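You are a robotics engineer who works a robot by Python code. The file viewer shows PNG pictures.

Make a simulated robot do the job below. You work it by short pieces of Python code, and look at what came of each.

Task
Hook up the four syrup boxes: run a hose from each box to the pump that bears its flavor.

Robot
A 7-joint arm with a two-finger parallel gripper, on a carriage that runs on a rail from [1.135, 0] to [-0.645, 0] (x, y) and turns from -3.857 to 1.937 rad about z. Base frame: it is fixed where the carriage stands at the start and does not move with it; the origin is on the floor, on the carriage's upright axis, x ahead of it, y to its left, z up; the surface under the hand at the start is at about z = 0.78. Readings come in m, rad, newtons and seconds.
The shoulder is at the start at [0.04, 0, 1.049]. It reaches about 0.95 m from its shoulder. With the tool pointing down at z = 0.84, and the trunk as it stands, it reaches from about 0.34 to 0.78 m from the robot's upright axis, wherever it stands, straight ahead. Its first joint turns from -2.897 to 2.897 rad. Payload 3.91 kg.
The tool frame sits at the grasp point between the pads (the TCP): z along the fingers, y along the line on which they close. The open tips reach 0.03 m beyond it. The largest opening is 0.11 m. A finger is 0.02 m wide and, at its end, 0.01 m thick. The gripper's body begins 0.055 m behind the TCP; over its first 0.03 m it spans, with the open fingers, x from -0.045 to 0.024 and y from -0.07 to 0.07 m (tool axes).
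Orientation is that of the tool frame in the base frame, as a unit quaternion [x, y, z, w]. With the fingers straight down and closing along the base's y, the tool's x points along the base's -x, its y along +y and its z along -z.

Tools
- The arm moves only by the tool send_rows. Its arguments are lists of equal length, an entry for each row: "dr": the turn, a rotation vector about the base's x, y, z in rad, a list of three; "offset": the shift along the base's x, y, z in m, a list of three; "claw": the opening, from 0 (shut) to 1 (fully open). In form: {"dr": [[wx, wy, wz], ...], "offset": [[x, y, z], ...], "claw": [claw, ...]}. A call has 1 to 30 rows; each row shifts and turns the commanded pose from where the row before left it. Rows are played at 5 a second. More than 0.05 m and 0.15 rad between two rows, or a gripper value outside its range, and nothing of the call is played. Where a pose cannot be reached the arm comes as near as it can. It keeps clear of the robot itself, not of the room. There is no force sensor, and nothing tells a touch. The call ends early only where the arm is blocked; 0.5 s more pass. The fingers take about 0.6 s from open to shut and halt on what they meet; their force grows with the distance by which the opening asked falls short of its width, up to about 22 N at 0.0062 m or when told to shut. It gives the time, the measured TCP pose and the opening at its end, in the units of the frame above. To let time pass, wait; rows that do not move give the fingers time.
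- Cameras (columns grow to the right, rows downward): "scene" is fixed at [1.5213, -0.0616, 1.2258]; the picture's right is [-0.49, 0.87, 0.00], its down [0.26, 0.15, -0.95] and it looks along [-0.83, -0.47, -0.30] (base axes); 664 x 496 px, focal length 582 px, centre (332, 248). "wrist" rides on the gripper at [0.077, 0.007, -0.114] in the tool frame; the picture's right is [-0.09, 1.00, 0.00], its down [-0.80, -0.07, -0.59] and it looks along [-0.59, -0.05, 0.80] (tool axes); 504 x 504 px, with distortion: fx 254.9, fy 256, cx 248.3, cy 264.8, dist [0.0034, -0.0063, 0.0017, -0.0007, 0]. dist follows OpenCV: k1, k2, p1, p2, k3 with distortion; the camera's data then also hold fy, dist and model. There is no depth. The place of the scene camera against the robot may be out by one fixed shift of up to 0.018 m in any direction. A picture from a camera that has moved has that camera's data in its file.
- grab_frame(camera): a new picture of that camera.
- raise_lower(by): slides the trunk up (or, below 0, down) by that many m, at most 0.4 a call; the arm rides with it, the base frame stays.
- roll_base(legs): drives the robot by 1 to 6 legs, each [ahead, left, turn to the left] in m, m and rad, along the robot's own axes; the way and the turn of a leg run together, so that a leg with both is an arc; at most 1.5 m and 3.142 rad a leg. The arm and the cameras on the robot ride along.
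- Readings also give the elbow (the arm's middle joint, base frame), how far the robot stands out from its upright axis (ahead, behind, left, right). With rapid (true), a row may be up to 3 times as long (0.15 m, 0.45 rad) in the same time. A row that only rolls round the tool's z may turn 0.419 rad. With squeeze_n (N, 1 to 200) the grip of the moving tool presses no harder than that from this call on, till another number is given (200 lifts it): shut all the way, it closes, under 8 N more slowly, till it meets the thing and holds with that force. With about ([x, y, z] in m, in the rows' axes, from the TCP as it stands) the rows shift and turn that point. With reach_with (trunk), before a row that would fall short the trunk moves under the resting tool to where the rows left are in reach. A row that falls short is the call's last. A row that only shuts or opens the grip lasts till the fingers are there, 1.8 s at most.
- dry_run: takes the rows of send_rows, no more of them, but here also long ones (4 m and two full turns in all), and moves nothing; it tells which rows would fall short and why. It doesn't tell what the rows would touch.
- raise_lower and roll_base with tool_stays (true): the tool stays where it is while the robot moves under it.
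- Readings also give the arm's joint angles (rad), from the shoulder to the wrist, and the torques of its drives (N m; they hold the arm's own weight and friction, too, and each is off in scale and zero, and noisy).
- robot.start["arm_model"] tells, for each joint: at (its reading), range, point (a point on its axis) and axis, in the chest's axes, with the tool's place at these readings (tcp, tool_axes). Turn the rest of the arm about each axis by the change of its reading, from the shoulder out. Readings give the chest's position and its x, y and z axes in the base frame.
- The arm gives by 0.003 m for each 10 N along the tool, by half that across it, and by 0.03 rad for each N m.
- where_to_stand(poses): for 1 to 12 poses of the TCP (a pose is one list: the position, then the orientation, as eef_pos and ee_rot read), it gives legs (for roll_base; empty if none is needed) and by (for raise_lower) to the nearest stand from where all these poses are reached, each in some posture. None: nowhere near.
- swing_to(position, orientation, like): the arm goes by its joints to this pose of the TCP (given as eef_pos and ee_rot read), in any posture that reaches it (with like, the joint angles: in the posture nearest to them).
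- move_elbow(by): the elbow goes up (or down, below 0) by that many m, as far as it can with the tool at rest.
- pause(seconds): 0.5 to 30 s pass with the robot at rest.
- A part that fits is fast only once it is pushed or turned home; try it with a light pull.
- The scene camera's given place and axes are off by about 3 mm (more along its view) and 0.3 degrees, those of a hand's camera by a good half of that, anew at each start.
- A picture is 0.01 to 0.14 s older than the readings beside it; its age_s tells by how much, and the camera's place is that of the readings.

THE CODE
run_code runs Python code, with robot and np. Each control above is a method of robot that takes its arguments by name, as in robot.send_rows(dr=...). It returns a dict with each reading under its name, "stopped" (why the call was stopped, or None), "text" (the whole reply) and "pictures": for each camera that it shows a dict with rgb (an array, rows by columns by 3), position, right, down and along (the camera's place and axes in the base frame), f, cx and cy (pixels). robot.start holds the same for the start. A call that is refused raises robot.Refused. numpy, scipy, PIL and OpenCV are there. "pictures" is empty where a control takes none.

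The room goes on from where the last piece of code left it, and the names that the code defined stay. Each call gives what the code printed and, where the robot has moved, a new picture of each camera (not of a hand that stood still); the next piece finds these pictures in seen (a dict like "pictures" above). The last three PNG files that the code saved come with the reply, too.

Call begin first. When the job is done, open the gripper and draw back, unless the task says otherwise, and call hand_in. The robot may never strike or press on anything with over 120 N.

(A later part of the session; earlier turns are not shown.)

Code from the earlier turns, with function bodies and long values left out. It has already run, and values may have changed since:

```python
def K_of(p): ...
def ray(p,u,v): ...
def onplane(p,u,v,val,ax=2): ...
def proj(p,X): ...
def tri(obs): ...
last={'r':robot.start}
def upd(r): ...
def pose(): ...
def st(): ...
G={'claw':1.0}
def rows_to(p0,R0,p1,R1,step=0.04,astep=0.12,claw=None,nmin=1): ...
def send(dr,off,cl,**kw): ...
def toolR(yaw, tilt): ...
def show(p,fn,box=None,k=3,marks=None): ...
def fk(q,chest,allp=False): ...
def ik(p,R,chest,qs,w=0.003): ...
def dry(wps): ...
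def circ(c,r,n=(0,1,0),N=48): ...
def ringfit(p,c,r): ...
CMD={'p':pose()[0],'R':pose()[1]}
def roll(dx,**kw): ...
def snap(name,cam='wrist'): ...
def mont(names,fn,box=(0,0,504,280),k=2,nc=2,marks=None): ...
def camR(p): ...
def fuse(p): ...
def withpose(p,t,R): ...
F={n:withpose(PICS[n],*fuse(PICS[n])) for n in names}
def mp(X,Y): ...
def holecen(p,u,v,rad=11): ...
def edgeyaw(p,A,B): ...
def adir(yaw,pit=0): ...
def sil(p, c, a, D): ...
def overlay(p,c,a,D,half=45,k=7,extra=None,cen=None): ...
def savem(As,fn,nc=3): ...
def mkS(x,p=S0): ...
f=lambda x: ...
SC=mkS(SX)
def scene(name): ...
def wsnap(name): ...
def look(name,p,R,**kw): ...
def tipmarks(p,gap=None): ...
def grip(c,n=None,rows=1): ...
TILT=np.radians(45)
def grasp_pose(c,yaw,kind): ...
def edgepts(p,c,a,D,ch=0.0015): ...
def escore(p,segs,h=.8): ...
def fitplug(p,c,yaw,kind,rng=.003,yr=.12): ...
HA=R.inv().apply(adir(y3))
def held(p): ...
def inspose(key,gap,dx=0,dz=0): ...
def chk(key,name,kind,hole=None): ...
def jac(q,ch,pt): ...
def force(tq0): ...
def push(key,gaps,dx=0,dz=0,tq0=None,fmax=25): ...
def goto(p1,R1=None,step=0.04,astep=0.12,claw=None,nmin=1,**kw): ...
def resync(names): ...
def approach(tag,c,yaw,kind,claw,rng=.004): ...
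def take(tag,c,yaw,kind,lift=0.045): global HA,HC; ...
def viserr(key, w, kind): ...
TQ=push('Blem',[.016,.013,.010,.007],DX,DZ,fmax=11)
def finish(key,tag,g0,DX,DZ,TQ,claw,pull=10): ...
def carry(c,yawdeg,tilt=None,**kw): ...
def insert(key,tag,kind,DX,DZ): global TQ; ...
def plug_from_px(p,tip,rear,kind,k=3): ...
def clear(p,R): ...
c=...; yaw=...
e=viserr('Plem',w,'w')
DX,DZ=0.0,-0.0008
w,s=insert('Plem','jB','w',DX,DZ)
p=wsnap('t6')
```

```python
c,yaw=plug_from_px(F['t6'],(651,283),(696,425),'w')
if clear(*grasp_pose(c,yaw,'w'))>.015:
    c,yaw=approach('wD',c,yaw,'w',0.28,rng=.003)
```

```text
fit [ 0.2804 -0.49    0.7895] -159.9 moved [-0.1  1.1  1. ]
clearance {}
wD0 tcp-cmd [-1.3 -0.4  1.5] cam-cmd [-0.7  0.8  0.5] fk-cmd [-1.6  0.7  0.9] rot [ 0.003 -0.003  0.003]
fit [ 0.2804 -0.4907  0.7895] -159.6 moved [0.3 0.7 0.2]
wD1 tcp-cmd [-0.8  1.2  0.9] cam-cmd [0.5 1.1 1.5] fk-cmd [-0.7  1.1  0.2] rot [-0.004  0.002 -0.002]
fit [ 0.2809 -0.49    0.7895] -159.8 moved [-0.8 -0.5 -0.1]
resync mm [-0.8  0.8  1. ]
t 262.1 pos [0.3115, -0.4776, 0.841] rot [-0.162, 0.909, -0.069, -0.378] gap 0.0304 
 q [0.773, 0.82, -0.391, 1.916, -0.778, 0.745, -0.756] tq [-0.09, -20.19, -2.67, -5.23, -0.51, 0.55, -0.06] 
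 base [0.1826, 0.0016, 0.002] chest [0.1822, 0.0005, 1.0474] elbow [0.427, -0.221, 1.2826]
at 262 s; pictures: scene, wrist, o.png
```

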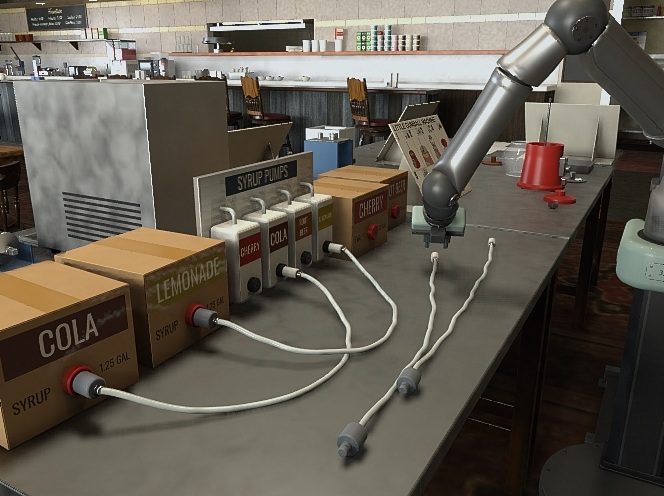

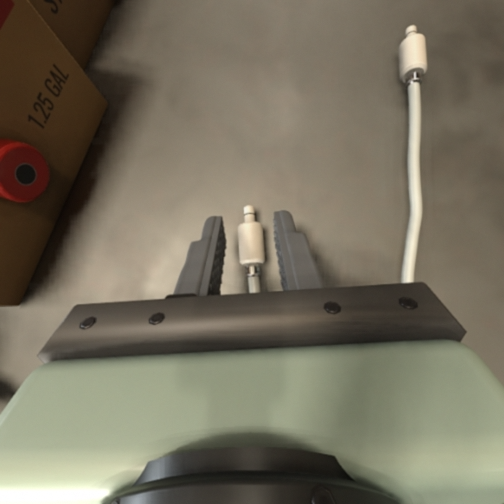

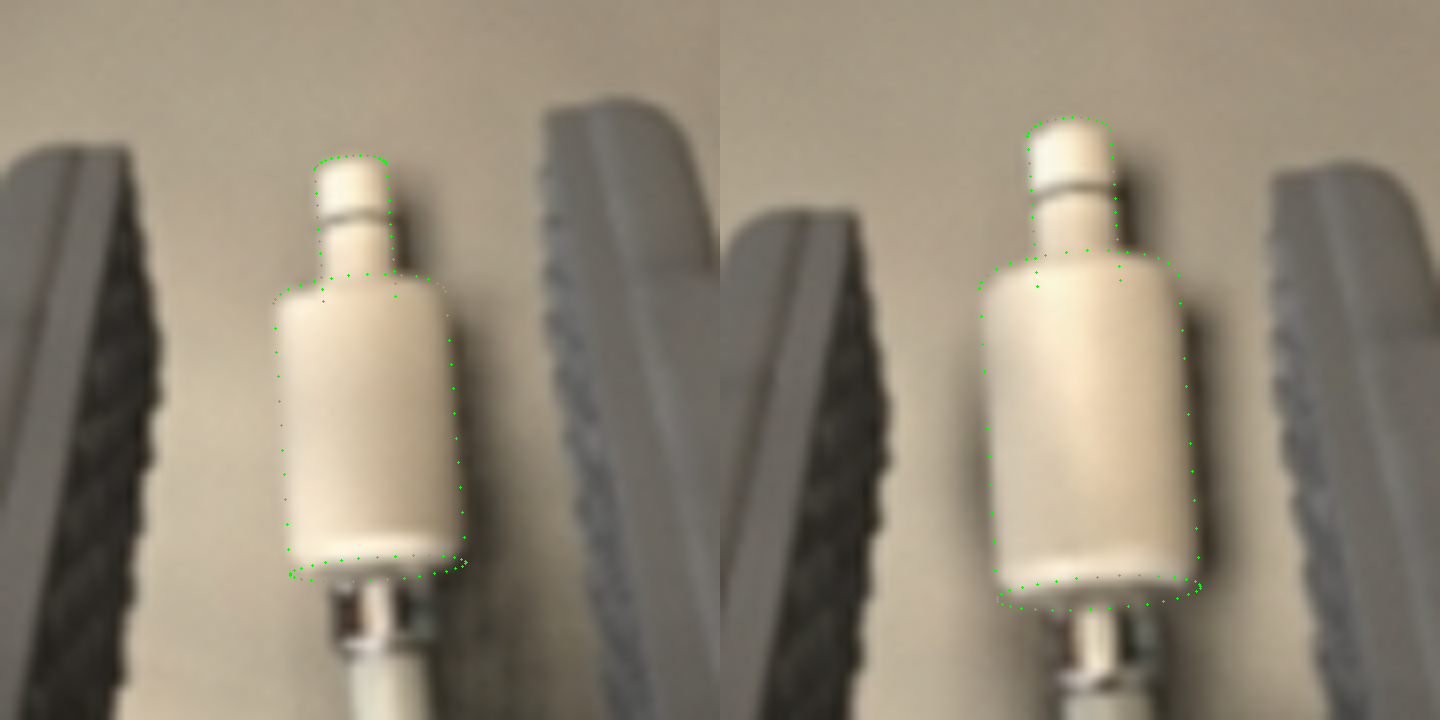

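```python
take('wD',c,yaw,'w')
carry([0.33,-0.54,0.89],210)
carry([0.46,-0.575,0.89],240);st()
```

```text
wD2 tcp-cmd [-1.  -0.9 -0.1] cam-cmd [-0.3 -0.9 -0.2] fk-cmd [-1.  -0.9 -0.5] rot [-0.004  0.002  0.001]
gap 0.0175
wD3 tcp-cmd [-1.  -0.9 -0.1] cam-cmd [-0.3 -0.9 -0.2] fk-cmd [-1.  -0.9 -0.5] rot [-0.004  0.002  0.001]
fit [ 0.2809 -0.4907  0.7895] -159.4 moved [0.2 0.7 0.2]
HC [0.0085 0.0001 0.0374] [0.7037 0.     0.7105]
wD4 tcp-cmd [-1.4 -0.5  0.3] cam-cmd [ 0.2  0.9 -1.9] fk-cmd [-0.5 -0.5 -1.5] rot [-0.004  0.002  0.001]
t 271.1 pos [0.4758, -0.5467, 0.9097] rot [-0.46, 0.8, -0.194, -0.334] gap 0.0175 
 q [0.695, 0.737, -0.293, 1.747, -1.035, 0.634, -1.08] tq [0.05, -21.44, -2.33, -7.42, -0.65, 0.27, -0.01] 
 base [0.1827, 0.0016, 0.002] chest [0.1823, 0.0004, 1.0477] elbow [0.4323, -0.1887, 1.3035]
at 272 s; pictures: scene, wrist, o1.png
```

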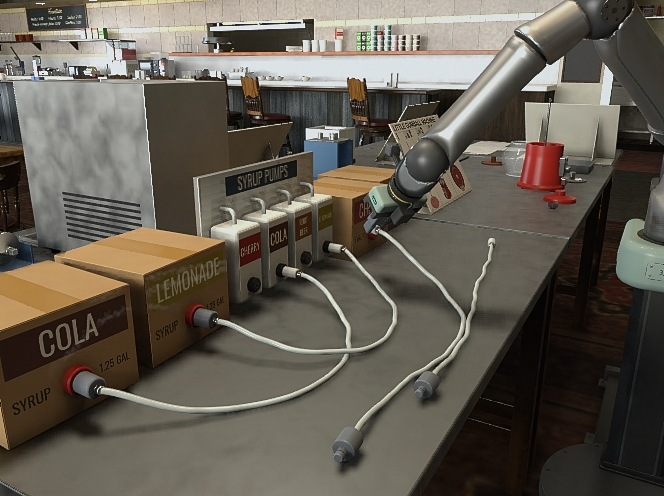

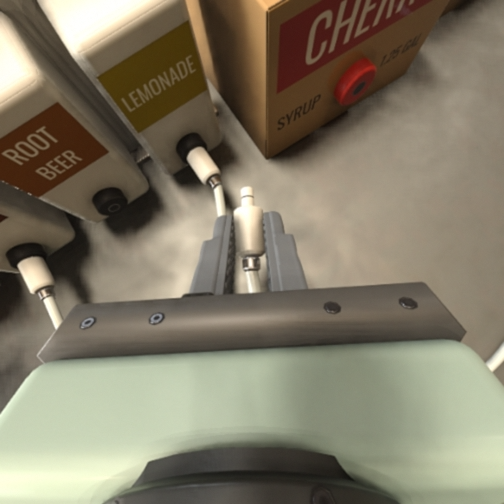

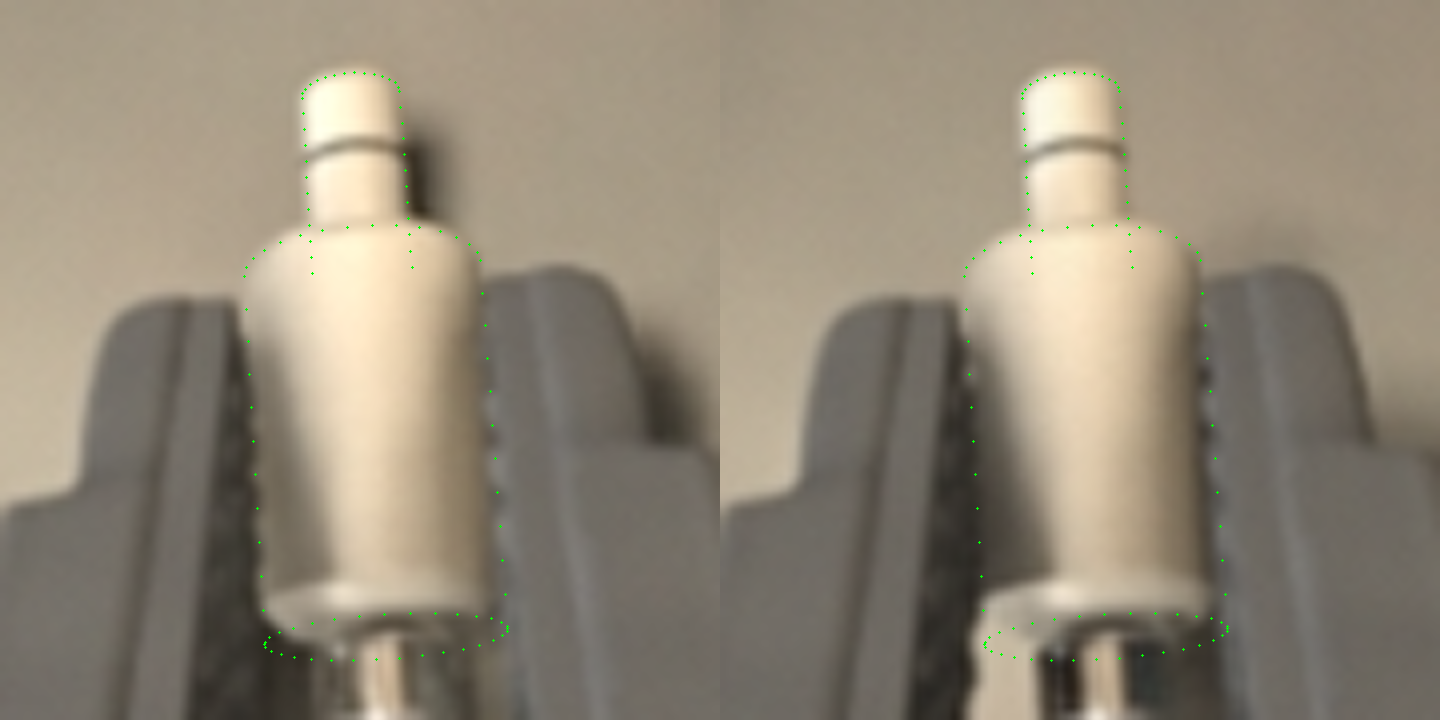

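```python
def sp(u,v,z=.785): return onplane(SC,u,v,z).round(3)
print('gC',sp(426,386,.794),'bow',sp(467,320),'C',sp(452,352),'gD',sp(347,443,.794))
carry([0.49,-0.625,0.89],250,step=.01)
carry([0.55,-0.635,0.885],265,step=.008)
s=scene('sc');show(s,'o.png',box=(300,220,600,480),k=3);
```

```text
gC [ 0.85  -0.296  0.794] bow [ 0.589 -0.317  0.785] C [ 0.719 -0.301  0.785] gD [ 1.016 -0.331  0.794]
at 275 s; pictures: scene, wrist, o.png
```

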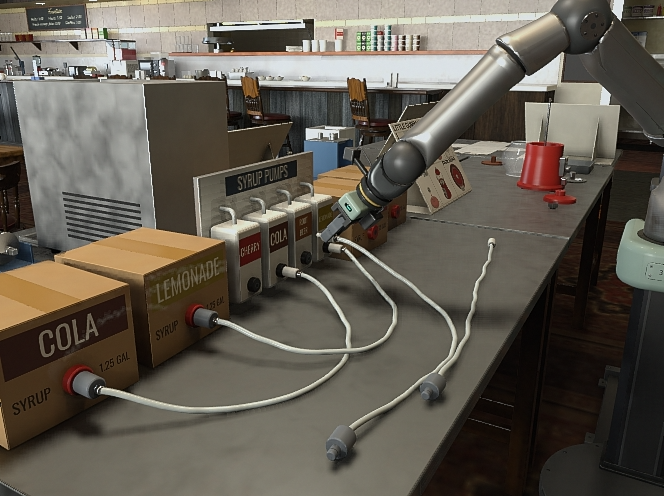

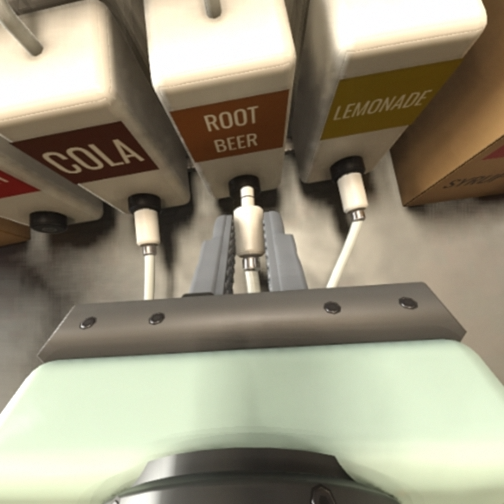

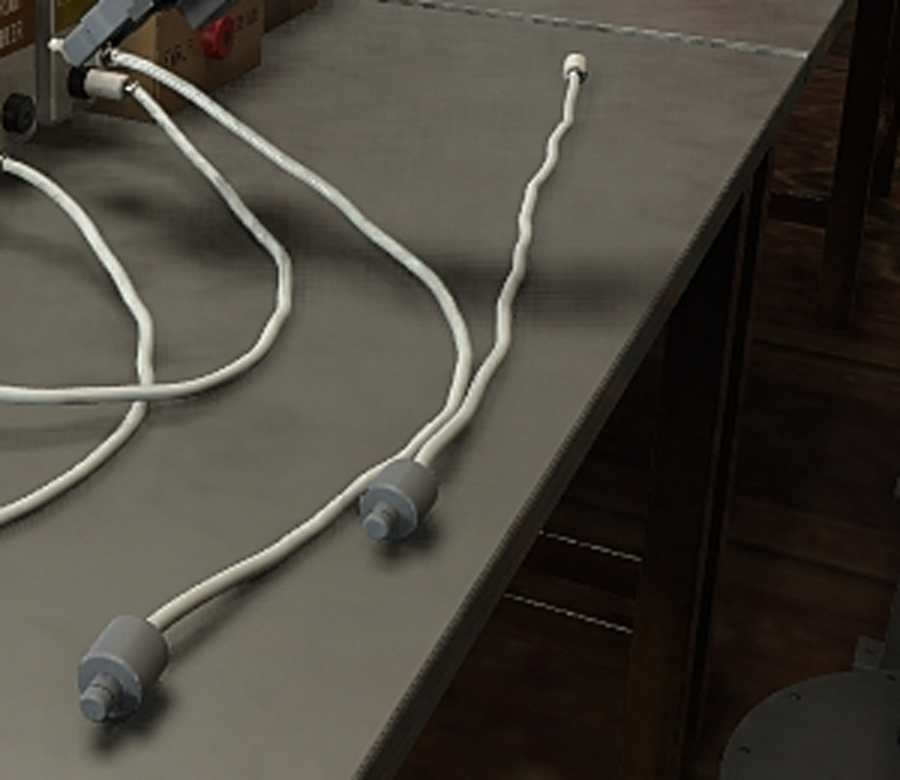

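```python
goto(*inspose('Prb',0.036,dz=0.02),step=.008)
w=look('jD00',*inspose('Prb',0.036),step=.006);print(viserr('Prb',w,'w'))
goto(*inspose('Prb',0.028),step=.004)
w,s=chk('Prb','jD0','w');e=viserr('Prb',w,'w');print(e);st()
```

```text
jD00 tcp-cmd [-0.7 -1.1 -1.4] cam-cmd [ 0.5 -1.1  0.2] fk-cmd [-1.3 -1.8 -1. ] rot [-0.004 -0.004 -0.002]
hole px [244.2 161.9] pred [244.  161.1] hole seen along/left mm -0.6 -0.1
(np.float64(-0.00019699846880816158), np.float64(-0.0005821710030734506), np.float64(0.03409337907173615))
jD0 tcp-cmd [-0.6  0.3  0.6] cam-cmd [-1.8 -0.4  0.4] fk-cmd [-0.4 -0.3 -0.7] rot [-0.004 -0.004 -0.002]
face gap mm 27.8 tip left/up mm -0.7 0.3 axis err [ 0. -0.] tq [-0.22, -23.47, -2.96, -7.91, -0.23, 0.36, -0.05]
hole px [244.8 172.5] pred [244.2 171.4] hole seen along/left mm -0.8 -0.3
(np.float64(-0.00033319352418192873), np.float64(0.00027459326871803746), np.float64(0.02702459981813088))
t 280.3 pos [0.5497, -0.6107, 0.8514] rot [-0.652, 0.654, -0.273, -0.271] gap 0.0176 
 q [0.691, 0.934, -0.389, 1.592, -1.396, 0.19, -1.065] tq [-0.22, -23.47, -2.96, -7.91, -0.23, 0.36, -0.05] 
 base [0.1826, 0.0016, 0.002] chest [0.1823, 0.0004, 1.0472] elbow [0.4637, -0.2188, 1.2432]
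at 280 s; pictures: scene, wrist, o.png
```

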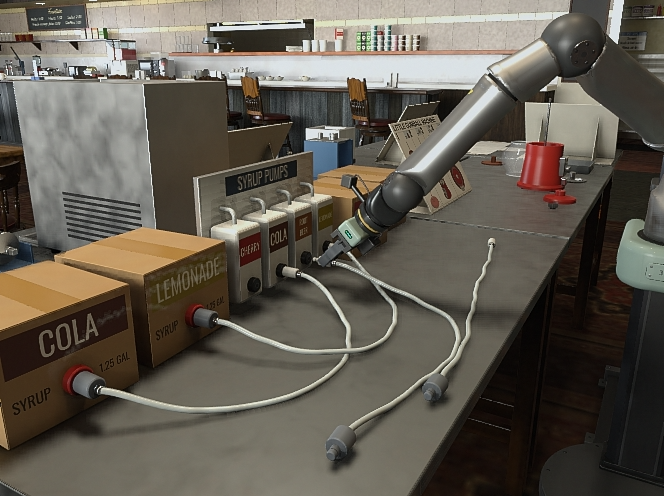

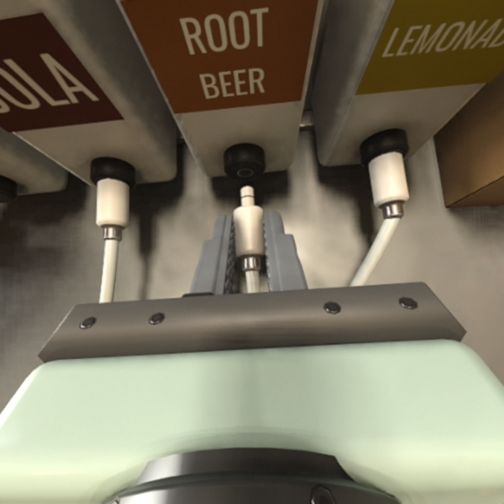

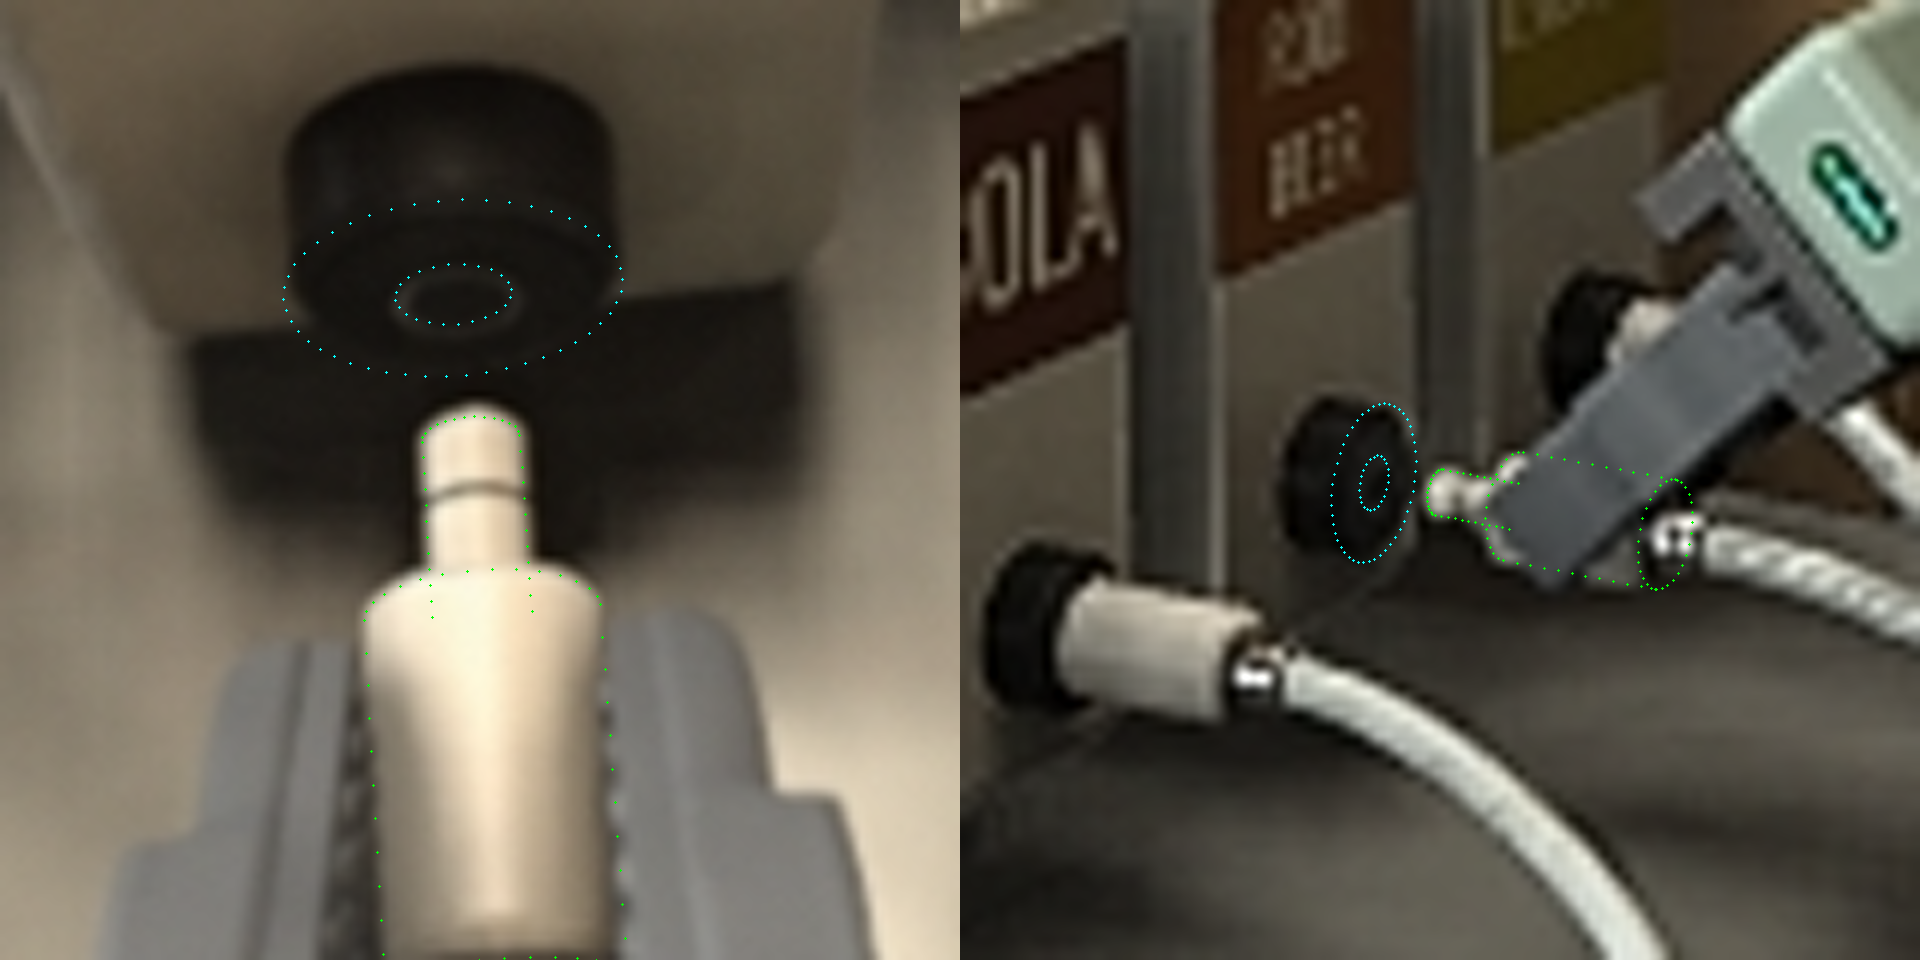

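```python
DX,DZ=0.0002,-0.0004
w,s=insert('Prb','jD','w',DX,DZ)
```

```text
cmd 16.0 meas 14.7 left 0.3 up -0.7  F along 1.4 left 0.6 up -1.2 0.0176
cmd 13.0 meas 14.7 left 0.5 up -0.2  F along 5.9 left 1.4 up -1.7 0.0176
cmd 10.0 meas 11.9 left 0.1 up -0.5  F along 7.1 left 1.7 up -2.2 0.0176
cmd 7.0 meas 8.3 left 0.5 up -0.5  F along 3.1 left 1.9 up 0.3 0.0176
cmd 4.0 meas 6.7 left 0.3 up -0.3  F along 10.9 left 3.5 up -2.2 0.0176
cmd 2.0 meas 6.0 left 0.1 up -0.2  F along 12.8 left 3.4 up -3.4 0.0176
cmd 0.0 meas 3.3 left -0.1 up 0.1  F along 12.3 left 4.1 up -3.3 0.0176
cmd -2.0 meas 2.1 left -0.5 up -0.6  F along 13.6 left 4.6 up -2.5 0.0176
cmd -3.0 meas 1.4 left -0.4 up 0.1  F along 18.1 left 5.5 up -3.9 0.0176
cmd -4.0 meas 1.3 left -0.6 up 0.2  F along 16.8 left 5.0 up -3.3 0.0176
cmd -5.0 meas 1.2 left -1.1 up -0.1  F along 21.1 left 4.8 up -2.1 0.0176
cmd -6.0 meas 1.3 left -1.0 up -0.2  F along 26.0 left 6.3 up -5.3 0.0176
jD3 tcp-cmd [-0.9  7.3  1.1] cam-cmd [-0.7  7.8  0.5] fk-cmd [-1.9  6.9 -0.5] rot [ 0.006 -0.002 -0.002]
face gap mm 1.5 tip left/up mm -1.0 -0.4 axis err [-0.1 -0.6] tq [5.04, -26.49, -4.56, -16.16, -1.14, -0.05, -0.06]
at 289 s; pictures: scene, wrist, o.png
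```

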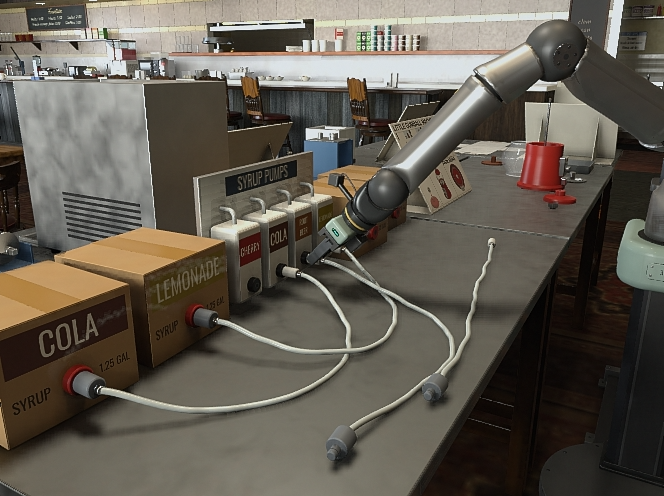

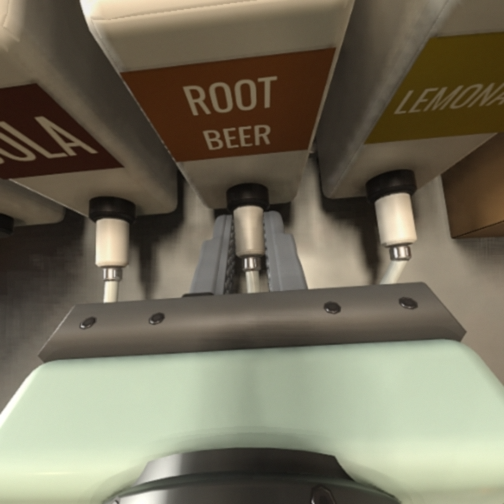

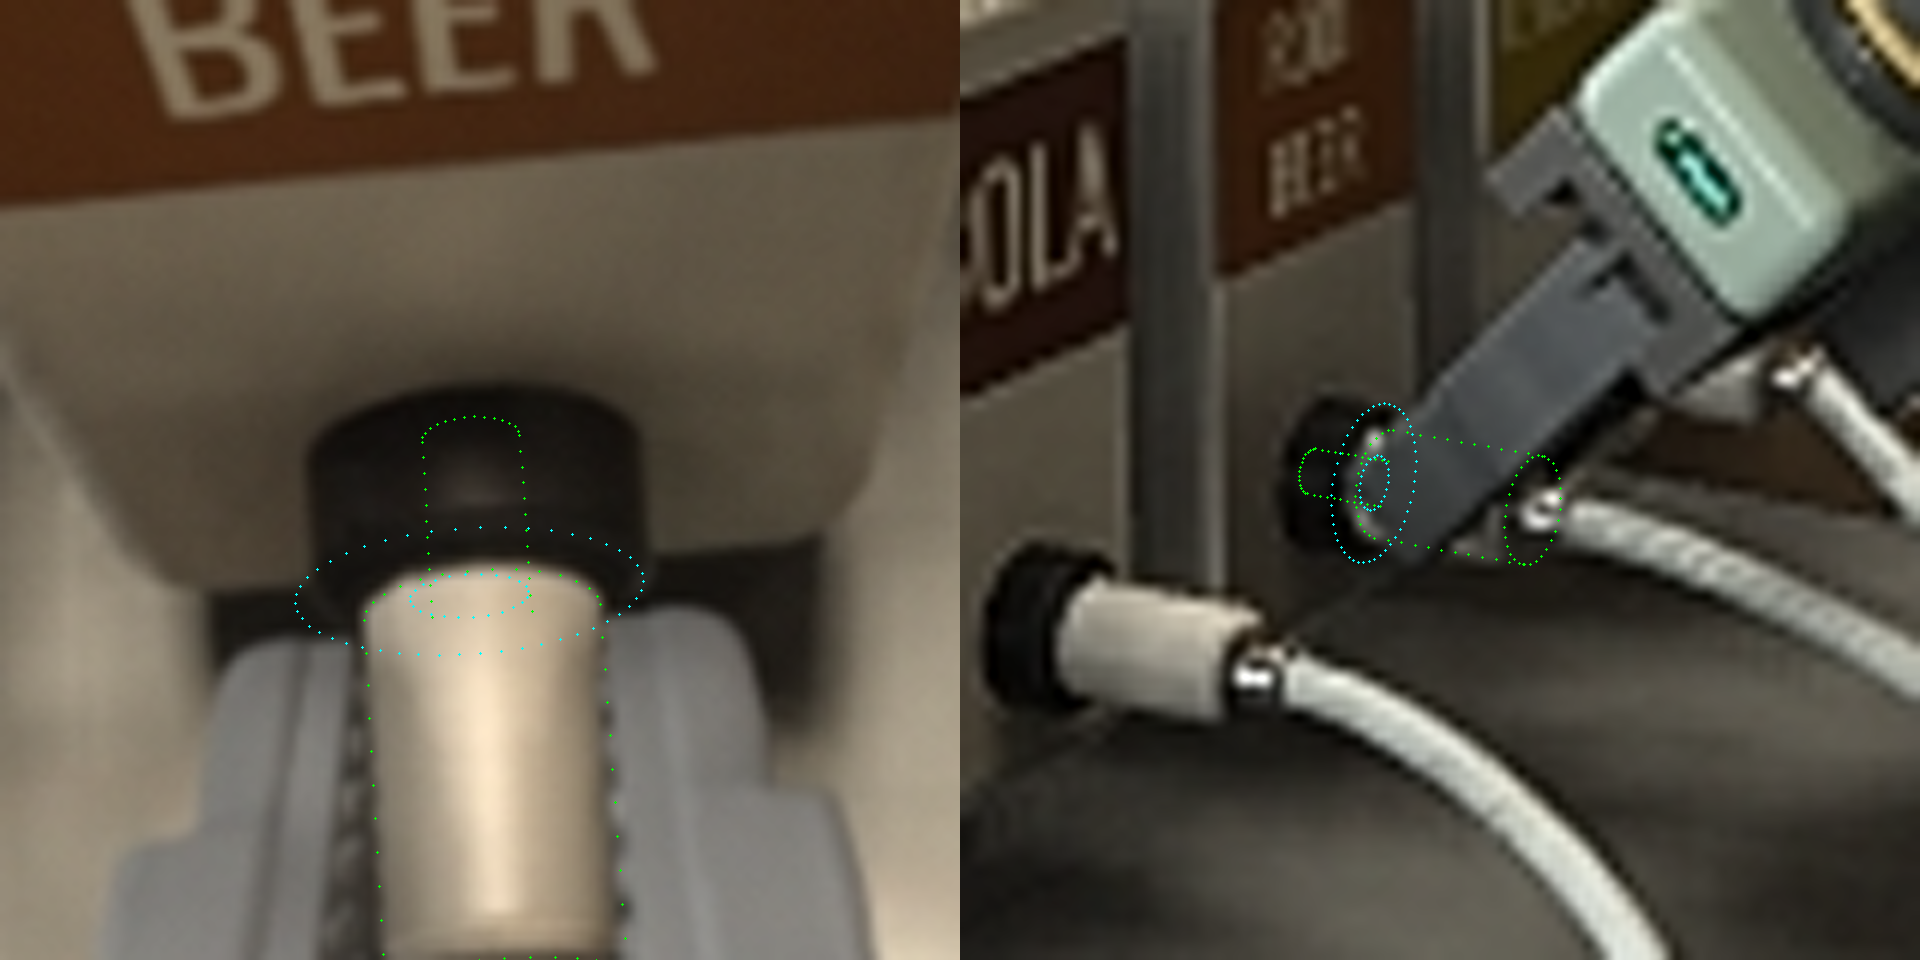

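```python
finish('Prb','jD',G['g'],DX,DZ,TQ,0.28)
goto(CMD['p']+[0,0.06,0.10])
goto([0.42,-0.47,1.02],toolR(np.radians(180),np.radians(10)),claw=0.45)
goto([0.36,-0.47,1.02],toolR(np.radians(90),0))
roll(0.57)
goto([0.92,-0.42,0.98],toolR(np.radians(0),np.radians(25)));upd(robot.pause(seconds=.5))
p=wsnap('t7');show(p,'o2.png',box=(0,0,504,300),k=3);st()
```

```text
jD4 tcp-cmd [-0.9  7.3  1.1] cam-cmd [-0.7  7.8  0.5] fk-cmd [-1.9  6.9 -0.5] rot [ 0.006 -0.002 -0.002]
cmd -3.0 meas 1.4 left 0.1 up 0.6  F along 13.2 left 3.2 up -1.2 0.0175
cmd 0.0 meas 1.4 left 0.0 up 0.2  F along 5.6 left 3.1 up -0.0 0.0175
cmd 1.5 meas 1.1 left -0.4 up 0.5  F along 2.8 left 1.9 up 0.2 0.0175
cmd 3.0 meas 1.0 left -0.6 up -0.1  F along -1.0 left 1.9 up 0.7 0.0175
cmd 4.5 meas 0.6 left -1.0 up 0.2  F along -6.2 left -0.6 up 1.2 0.0175
cmd 6.0 meas 0.7 left -1.1 up 0.0  F along -9.5 left -1.1 up 2.1 0.0175
jD5 tcp-cmd [-1.1 -4.4  0.5] cam-cmd [ 0.6 -4.1  0.3] fk-cmd [-1.  -5.9  0. ] rot [-0.009 -0.004  0.002]
cmd -2.5 meas 1.8 left -0.2 up -0.1  F along 12.8 left 6.2 up -1.7 0.0175
gap 0.0305
jD6 tcp-cmd [ 0.4 -1.3  0.4] cam-cmd [ 0.8  0.  -0.5] fk-cmd [0.  0.1 0.7] rot [-0.001 -0.003  0.001]
t7 tcp-cmd [-0.3 -1.   1.6] cam-cmd [-1.3 -0.7  0.8] fk-cmd [-1.8 -1.5 -0.8] rot [0.005 0.003 0.005]
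t 310.9 pos [0.9198, -0.4209, 0.9816] rot [0.977, 0.002, 0.215, -0.003] gap 0.0497 
 q [1.004, 0.339, -0.543, 2.08, 0.792, 0.925, 1.08] tq [-0.26, -13.63, -1.29, -8.29, 0.27, 0.2, -0.07] 
 base [0.749, 0.001, 0.001] chest [0.7508, -0.0008, 1.047] elbow [0.8582, -0.1411, 1.3975]
at 311 s; pictures: scene, wrist, o.png, o2.png
```

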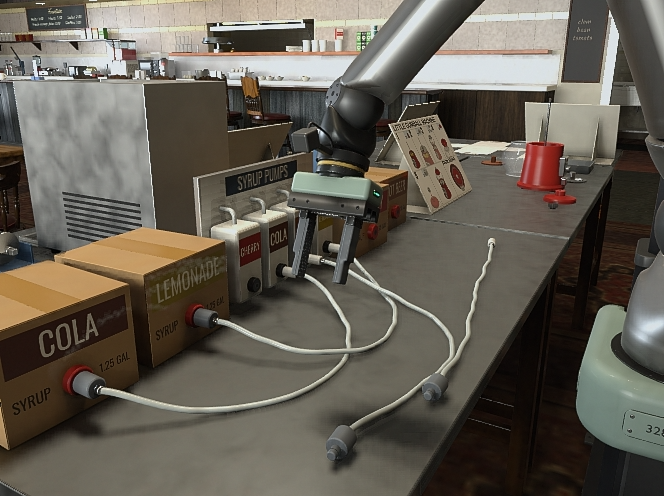

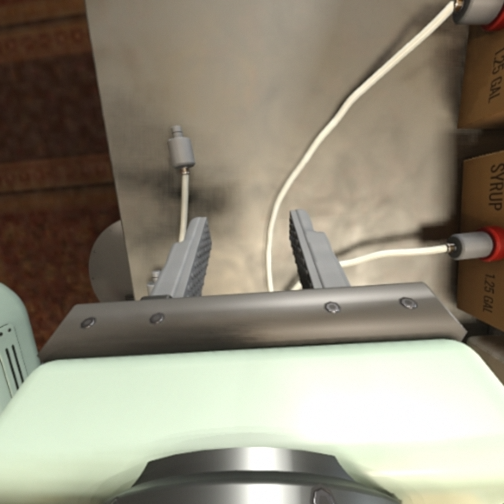

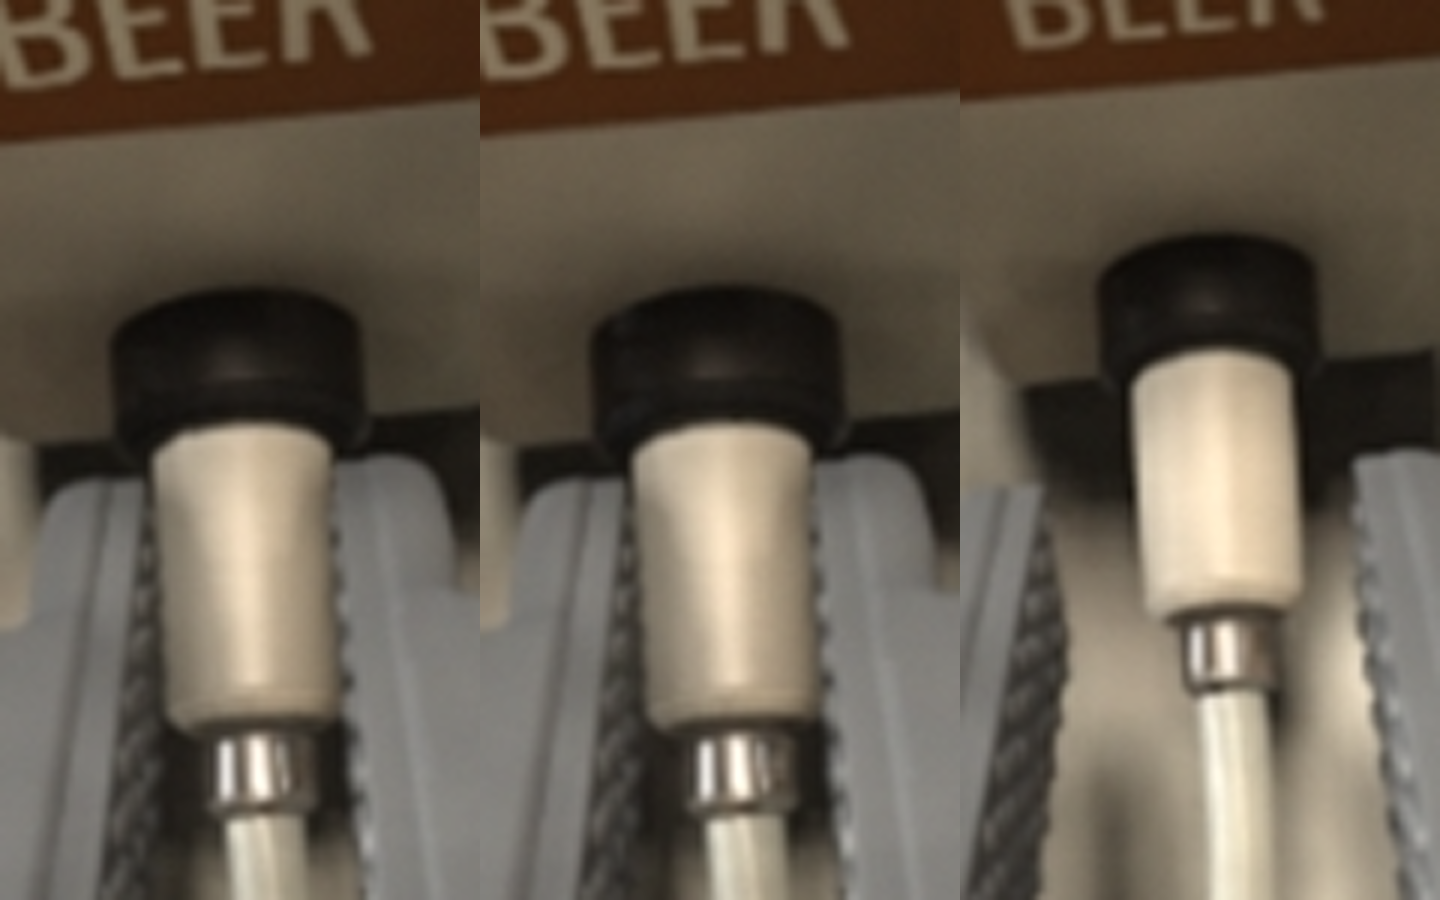

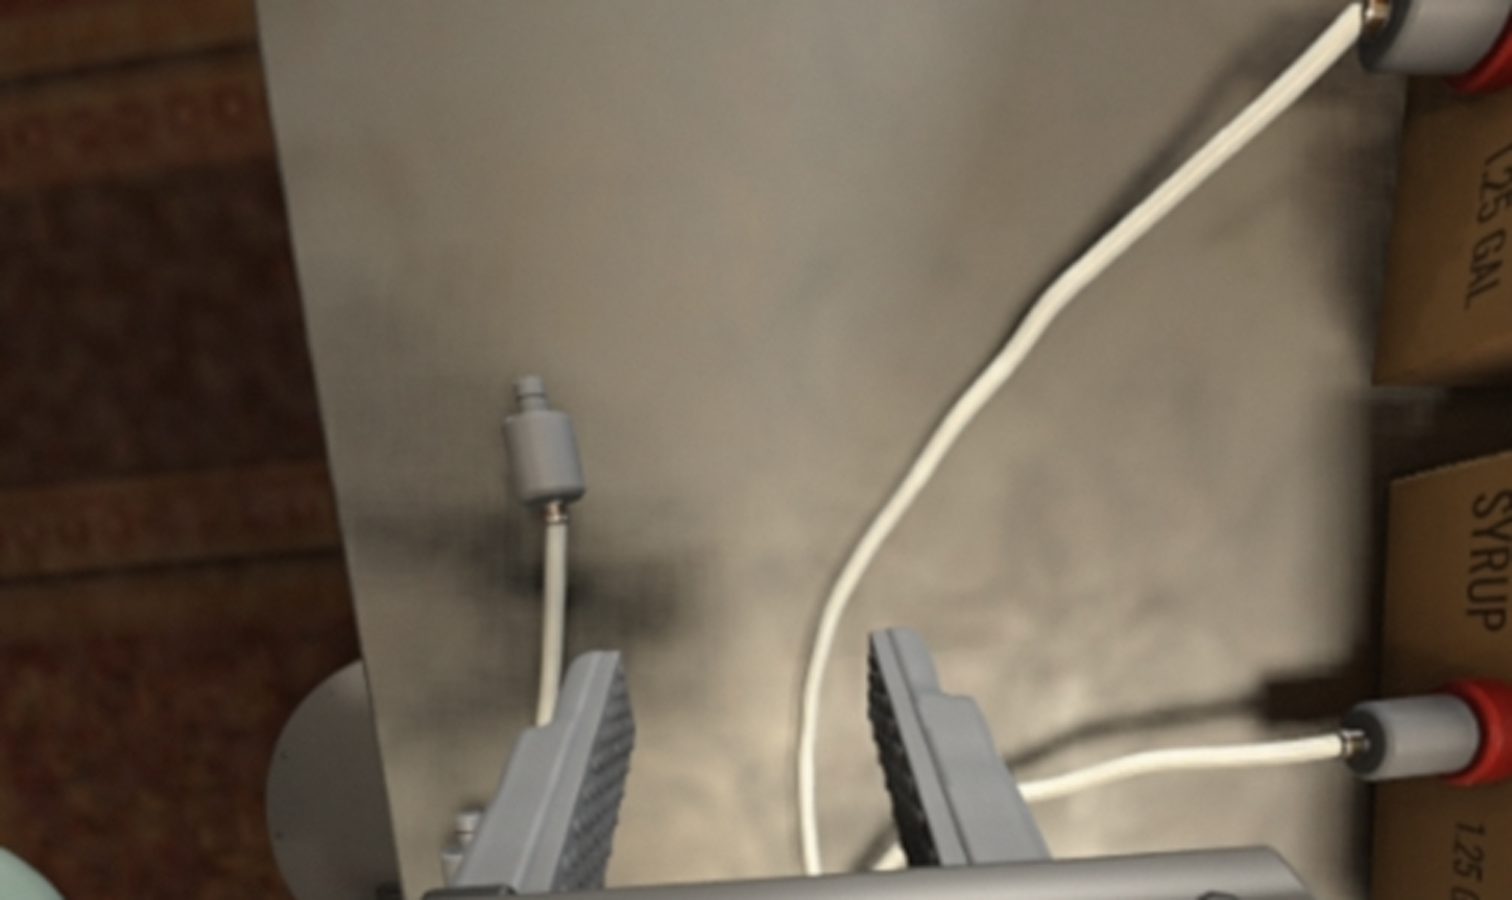

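```python
c,yaw=plug_from_px(F['t7'],(528,377),(555,512),'g')
gp,gR=grasp_pose(c,yaw,'g')
for cx in[0.75,0.6,0.5]:
    ch=np.array([cx,0,1.049]);q,e=ik(gp,gR,ch,np.array(last['r']['joint angles']));print(cx,q.round(2),round(e,4),fk(q,ch,True)[2][3].round(2))
roll(-0.17)
def cp(c,yawdeg,tilt=45):
    R=toolR(np.radians(yawdeg),np.radians(tilt));return np.array(c)-R.apply([.011,0,.035]),R
dry([(gp+[0,0,.06],gR),(gp,gR),(gp+[0,0,.05],gR),cp([0.98,-0.36,1.0],20),cp([0.82,-0.34,1.15],50),cp([0.6,-0.32,1.18],90,40),cp([0.40,-0.34,1.15],125,40)]);
```

```text
fit [ 1.0324 -0.3394  0.794 ] 3.5 moved [ 0.1 -1.5 -0.7]
0.75 [ 1.08  0.76 -0.34  2.31  1.66  1.    0.17] 0.0001 [ 0.91 -0.26  1.3 ]
0.6 [ 0.78  0.79 -0.28  2.14  1.86  0.88  0.39] 0.0001 [ 0.84 -0.21  1.29]
0.5 [ 0.66  0.84 -0.23  1.94  1.88  0.75  0.58] 0.0001 [ 0.78 -0.19  1.27]
every row is in reach
at 313 s; pictures: scene, wrist
```

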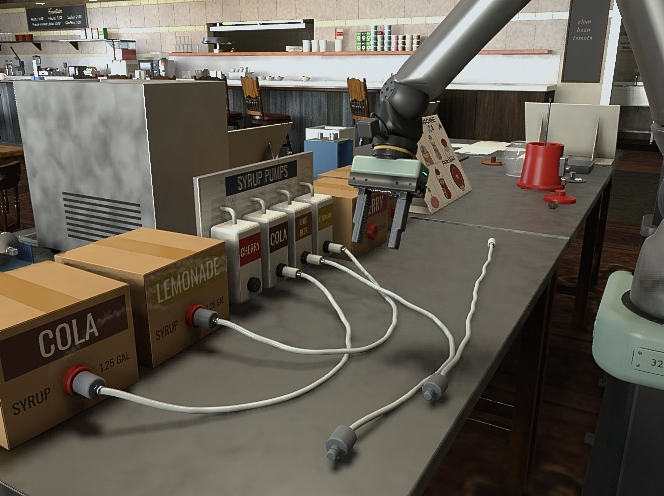

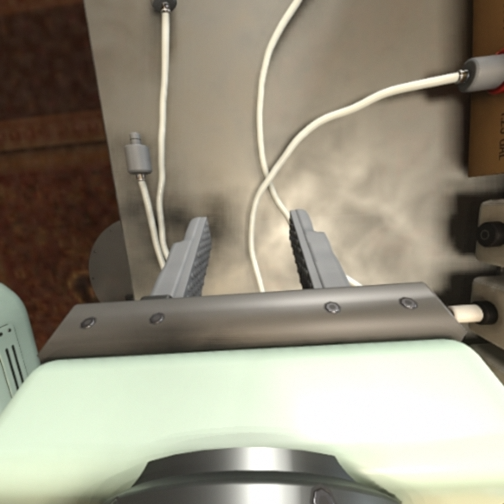

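```python
goto([0.95,-0.36,0.95],toolR(yaw,TILT))
c,yaw=approach('gD',c,yaw,'g',0.42,rng=.003)
```

```text
gD0 tcp-cmd [-0.9 -0.4  0.5] cam-cmd [-1.  -1.1  0.3] fk-cmd [-1.4 -1.3  0.3] rot [0.005 0.001 0.006]
fit [ 1.0328 -0.3367  0.794 ] 6.5 moved [0.6 2.7 1.8]
gD1 tcp-cmd [-1.  -1.1  0.7] cam-cmd [-0.5  0.  -0.4] fk-cmd [-0.3  0.   0.2] rot [0.008 0.003 0.002]
fit [ 1.0325 -0.3364  0.794 ] 6.9 moved [-0.3  0.3  0.2]
resync mm [-0.8 -0.6  0.3]
t 317.1 pos [0.998, -0.3416, 0.8414] rot [0.923, 0.052, 0.381, -0.026] gap 0.0467 
 q [0.867, 0.707, -0.148, 2.107, 1.698, 0.777, 0.506] tq [-0.14, -19.41, -0.57, -4.99, 0.2, 0.65, -0.04] 
 base [0.5824, -0.0015, -0.0] chest [0.5818, -0.0003, 1.0479] elbow [0.7948, -0.2112, 1.3135]
at 317 s; pictures: scene, wrist, o.png
```

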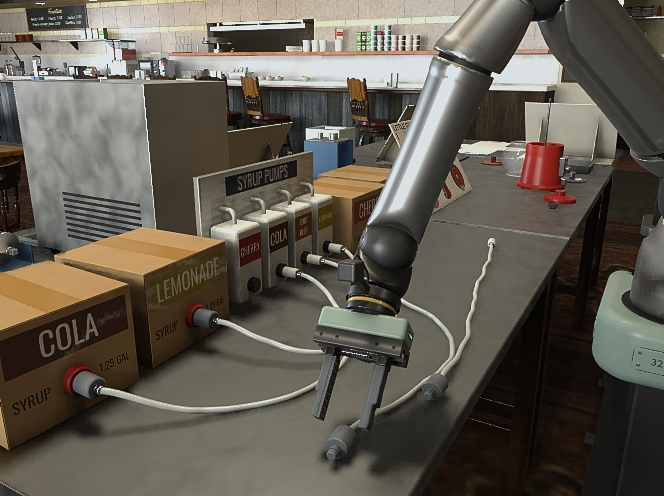

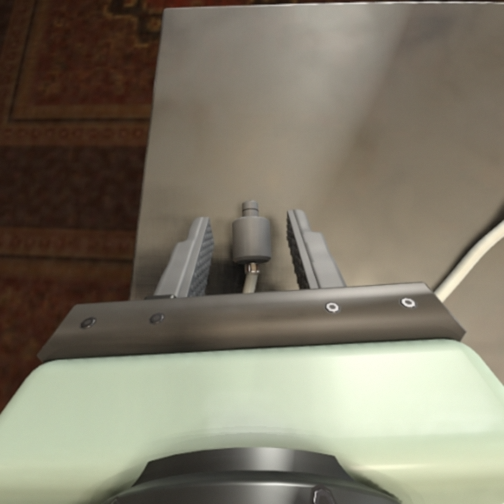

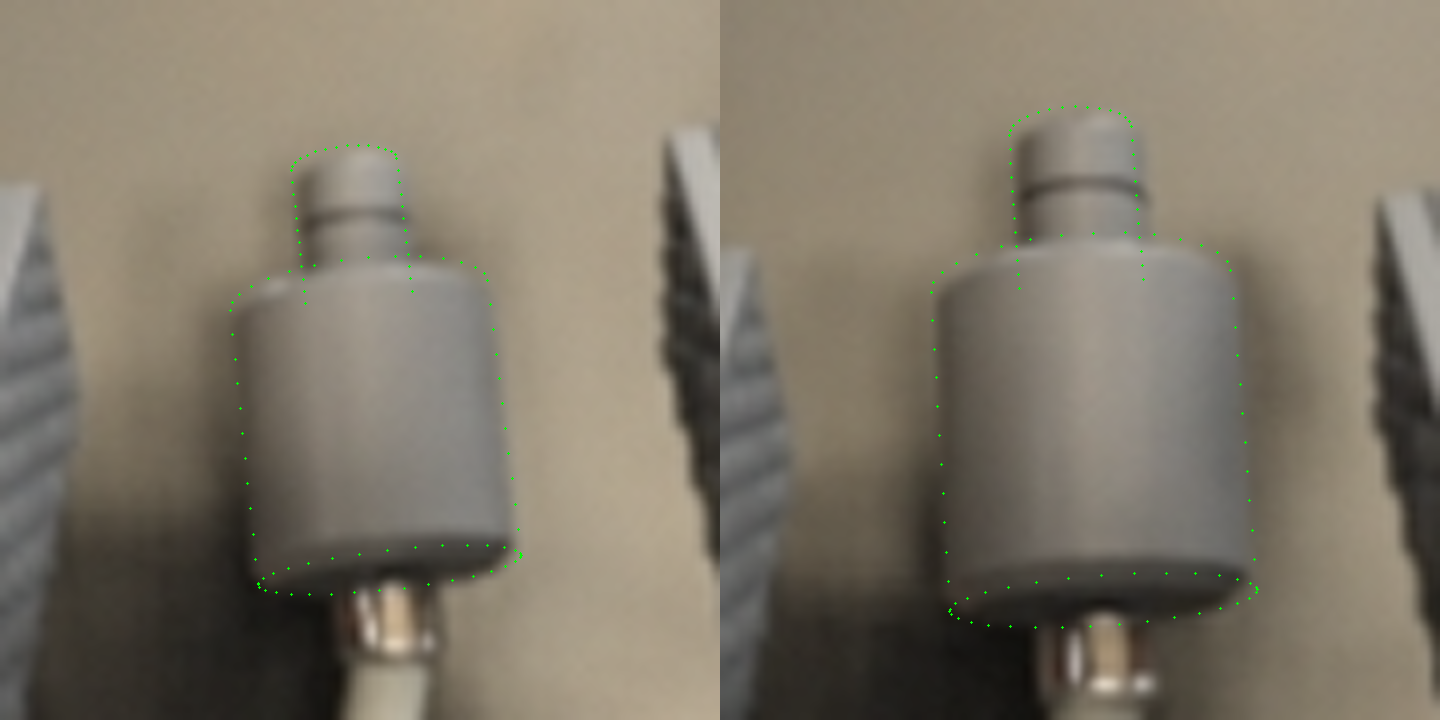

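```python
take('gD',c,yaw,'g')
ANCH=np.array([0.55,-0.631,0.83])
def arc(c,yawdeg,tilt=45,**kw):
    R=toolR(np.radians(yawdeg),np.radians(tilt));d=np.linalg.norm(np.array(c)-R.apply(HA)*.04-ANCH);assert d<0.61,d
    carry(c,yawdeg,tilt,**{**dict(step=.02),**kw});print('span',d.round(3),last['r']['joint angles'])
arc([1.03,-0.38,1.0],20)
s1=scene('sc1')
arc([0.88,-0.35,1.17],45,50)
s2=scene('sc2')
savem([show(q,'/tmp/x.jpg',box=(200,50,600,480),k=2) for q in(s1,s2)],'o.png')
dry([cp([0.6,-0.32,1.22],90,40)]);
```

```text
gD2 tcp-cmd [ 0.2 -0.7 -0.7] cam-cmd [-0.1 -0.8 -1. ] fk-cmd [ 0.1  0.3 -0.5] rot [0.007 0.003 0.003]
gap 0.0267
gD3 tcp-cmd [ 0.2 -0.7 -0.8] cam-cmd [ 0.  -0.8 -1. ] fk-cmd [ 0.1  0.3 -0.5] rot [0.007 0.003 0.003]
fit [ 1.0318 -0.3369  0.794 ] 9.2 moved [-0.7 -0.4  1.4]
HC [0.0119 0.0001 0.0343] [0.7085 0.     0.7048]
gD4 tcp-cmd [-1.  -0.2  0.2] cam-cmd [ 0.1  0.1 -1.1] fk-cmd [-0.5  0.8 -0.7] rot [0.007 0.003 0.003]
span 0.53 [0.857, 0.489, -0.271, 1.812, 1.087, 1.087, 1.037]
span 0.518 [1.054, 0.314, -0.333, 1.607, 0.787, 1.784, 0.902]
would fall short: row 1 (row 1: joint 6 at its end (1 is at the shoulder); short by 0.094 m and 0.279 rad; the last pose is in reach with the trunk moved by 0.05 m; with reach_with the robot looks for a place from which the rows are in reach)
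at 329 s; pictures: scene, wrist, o1.png, o.png
```

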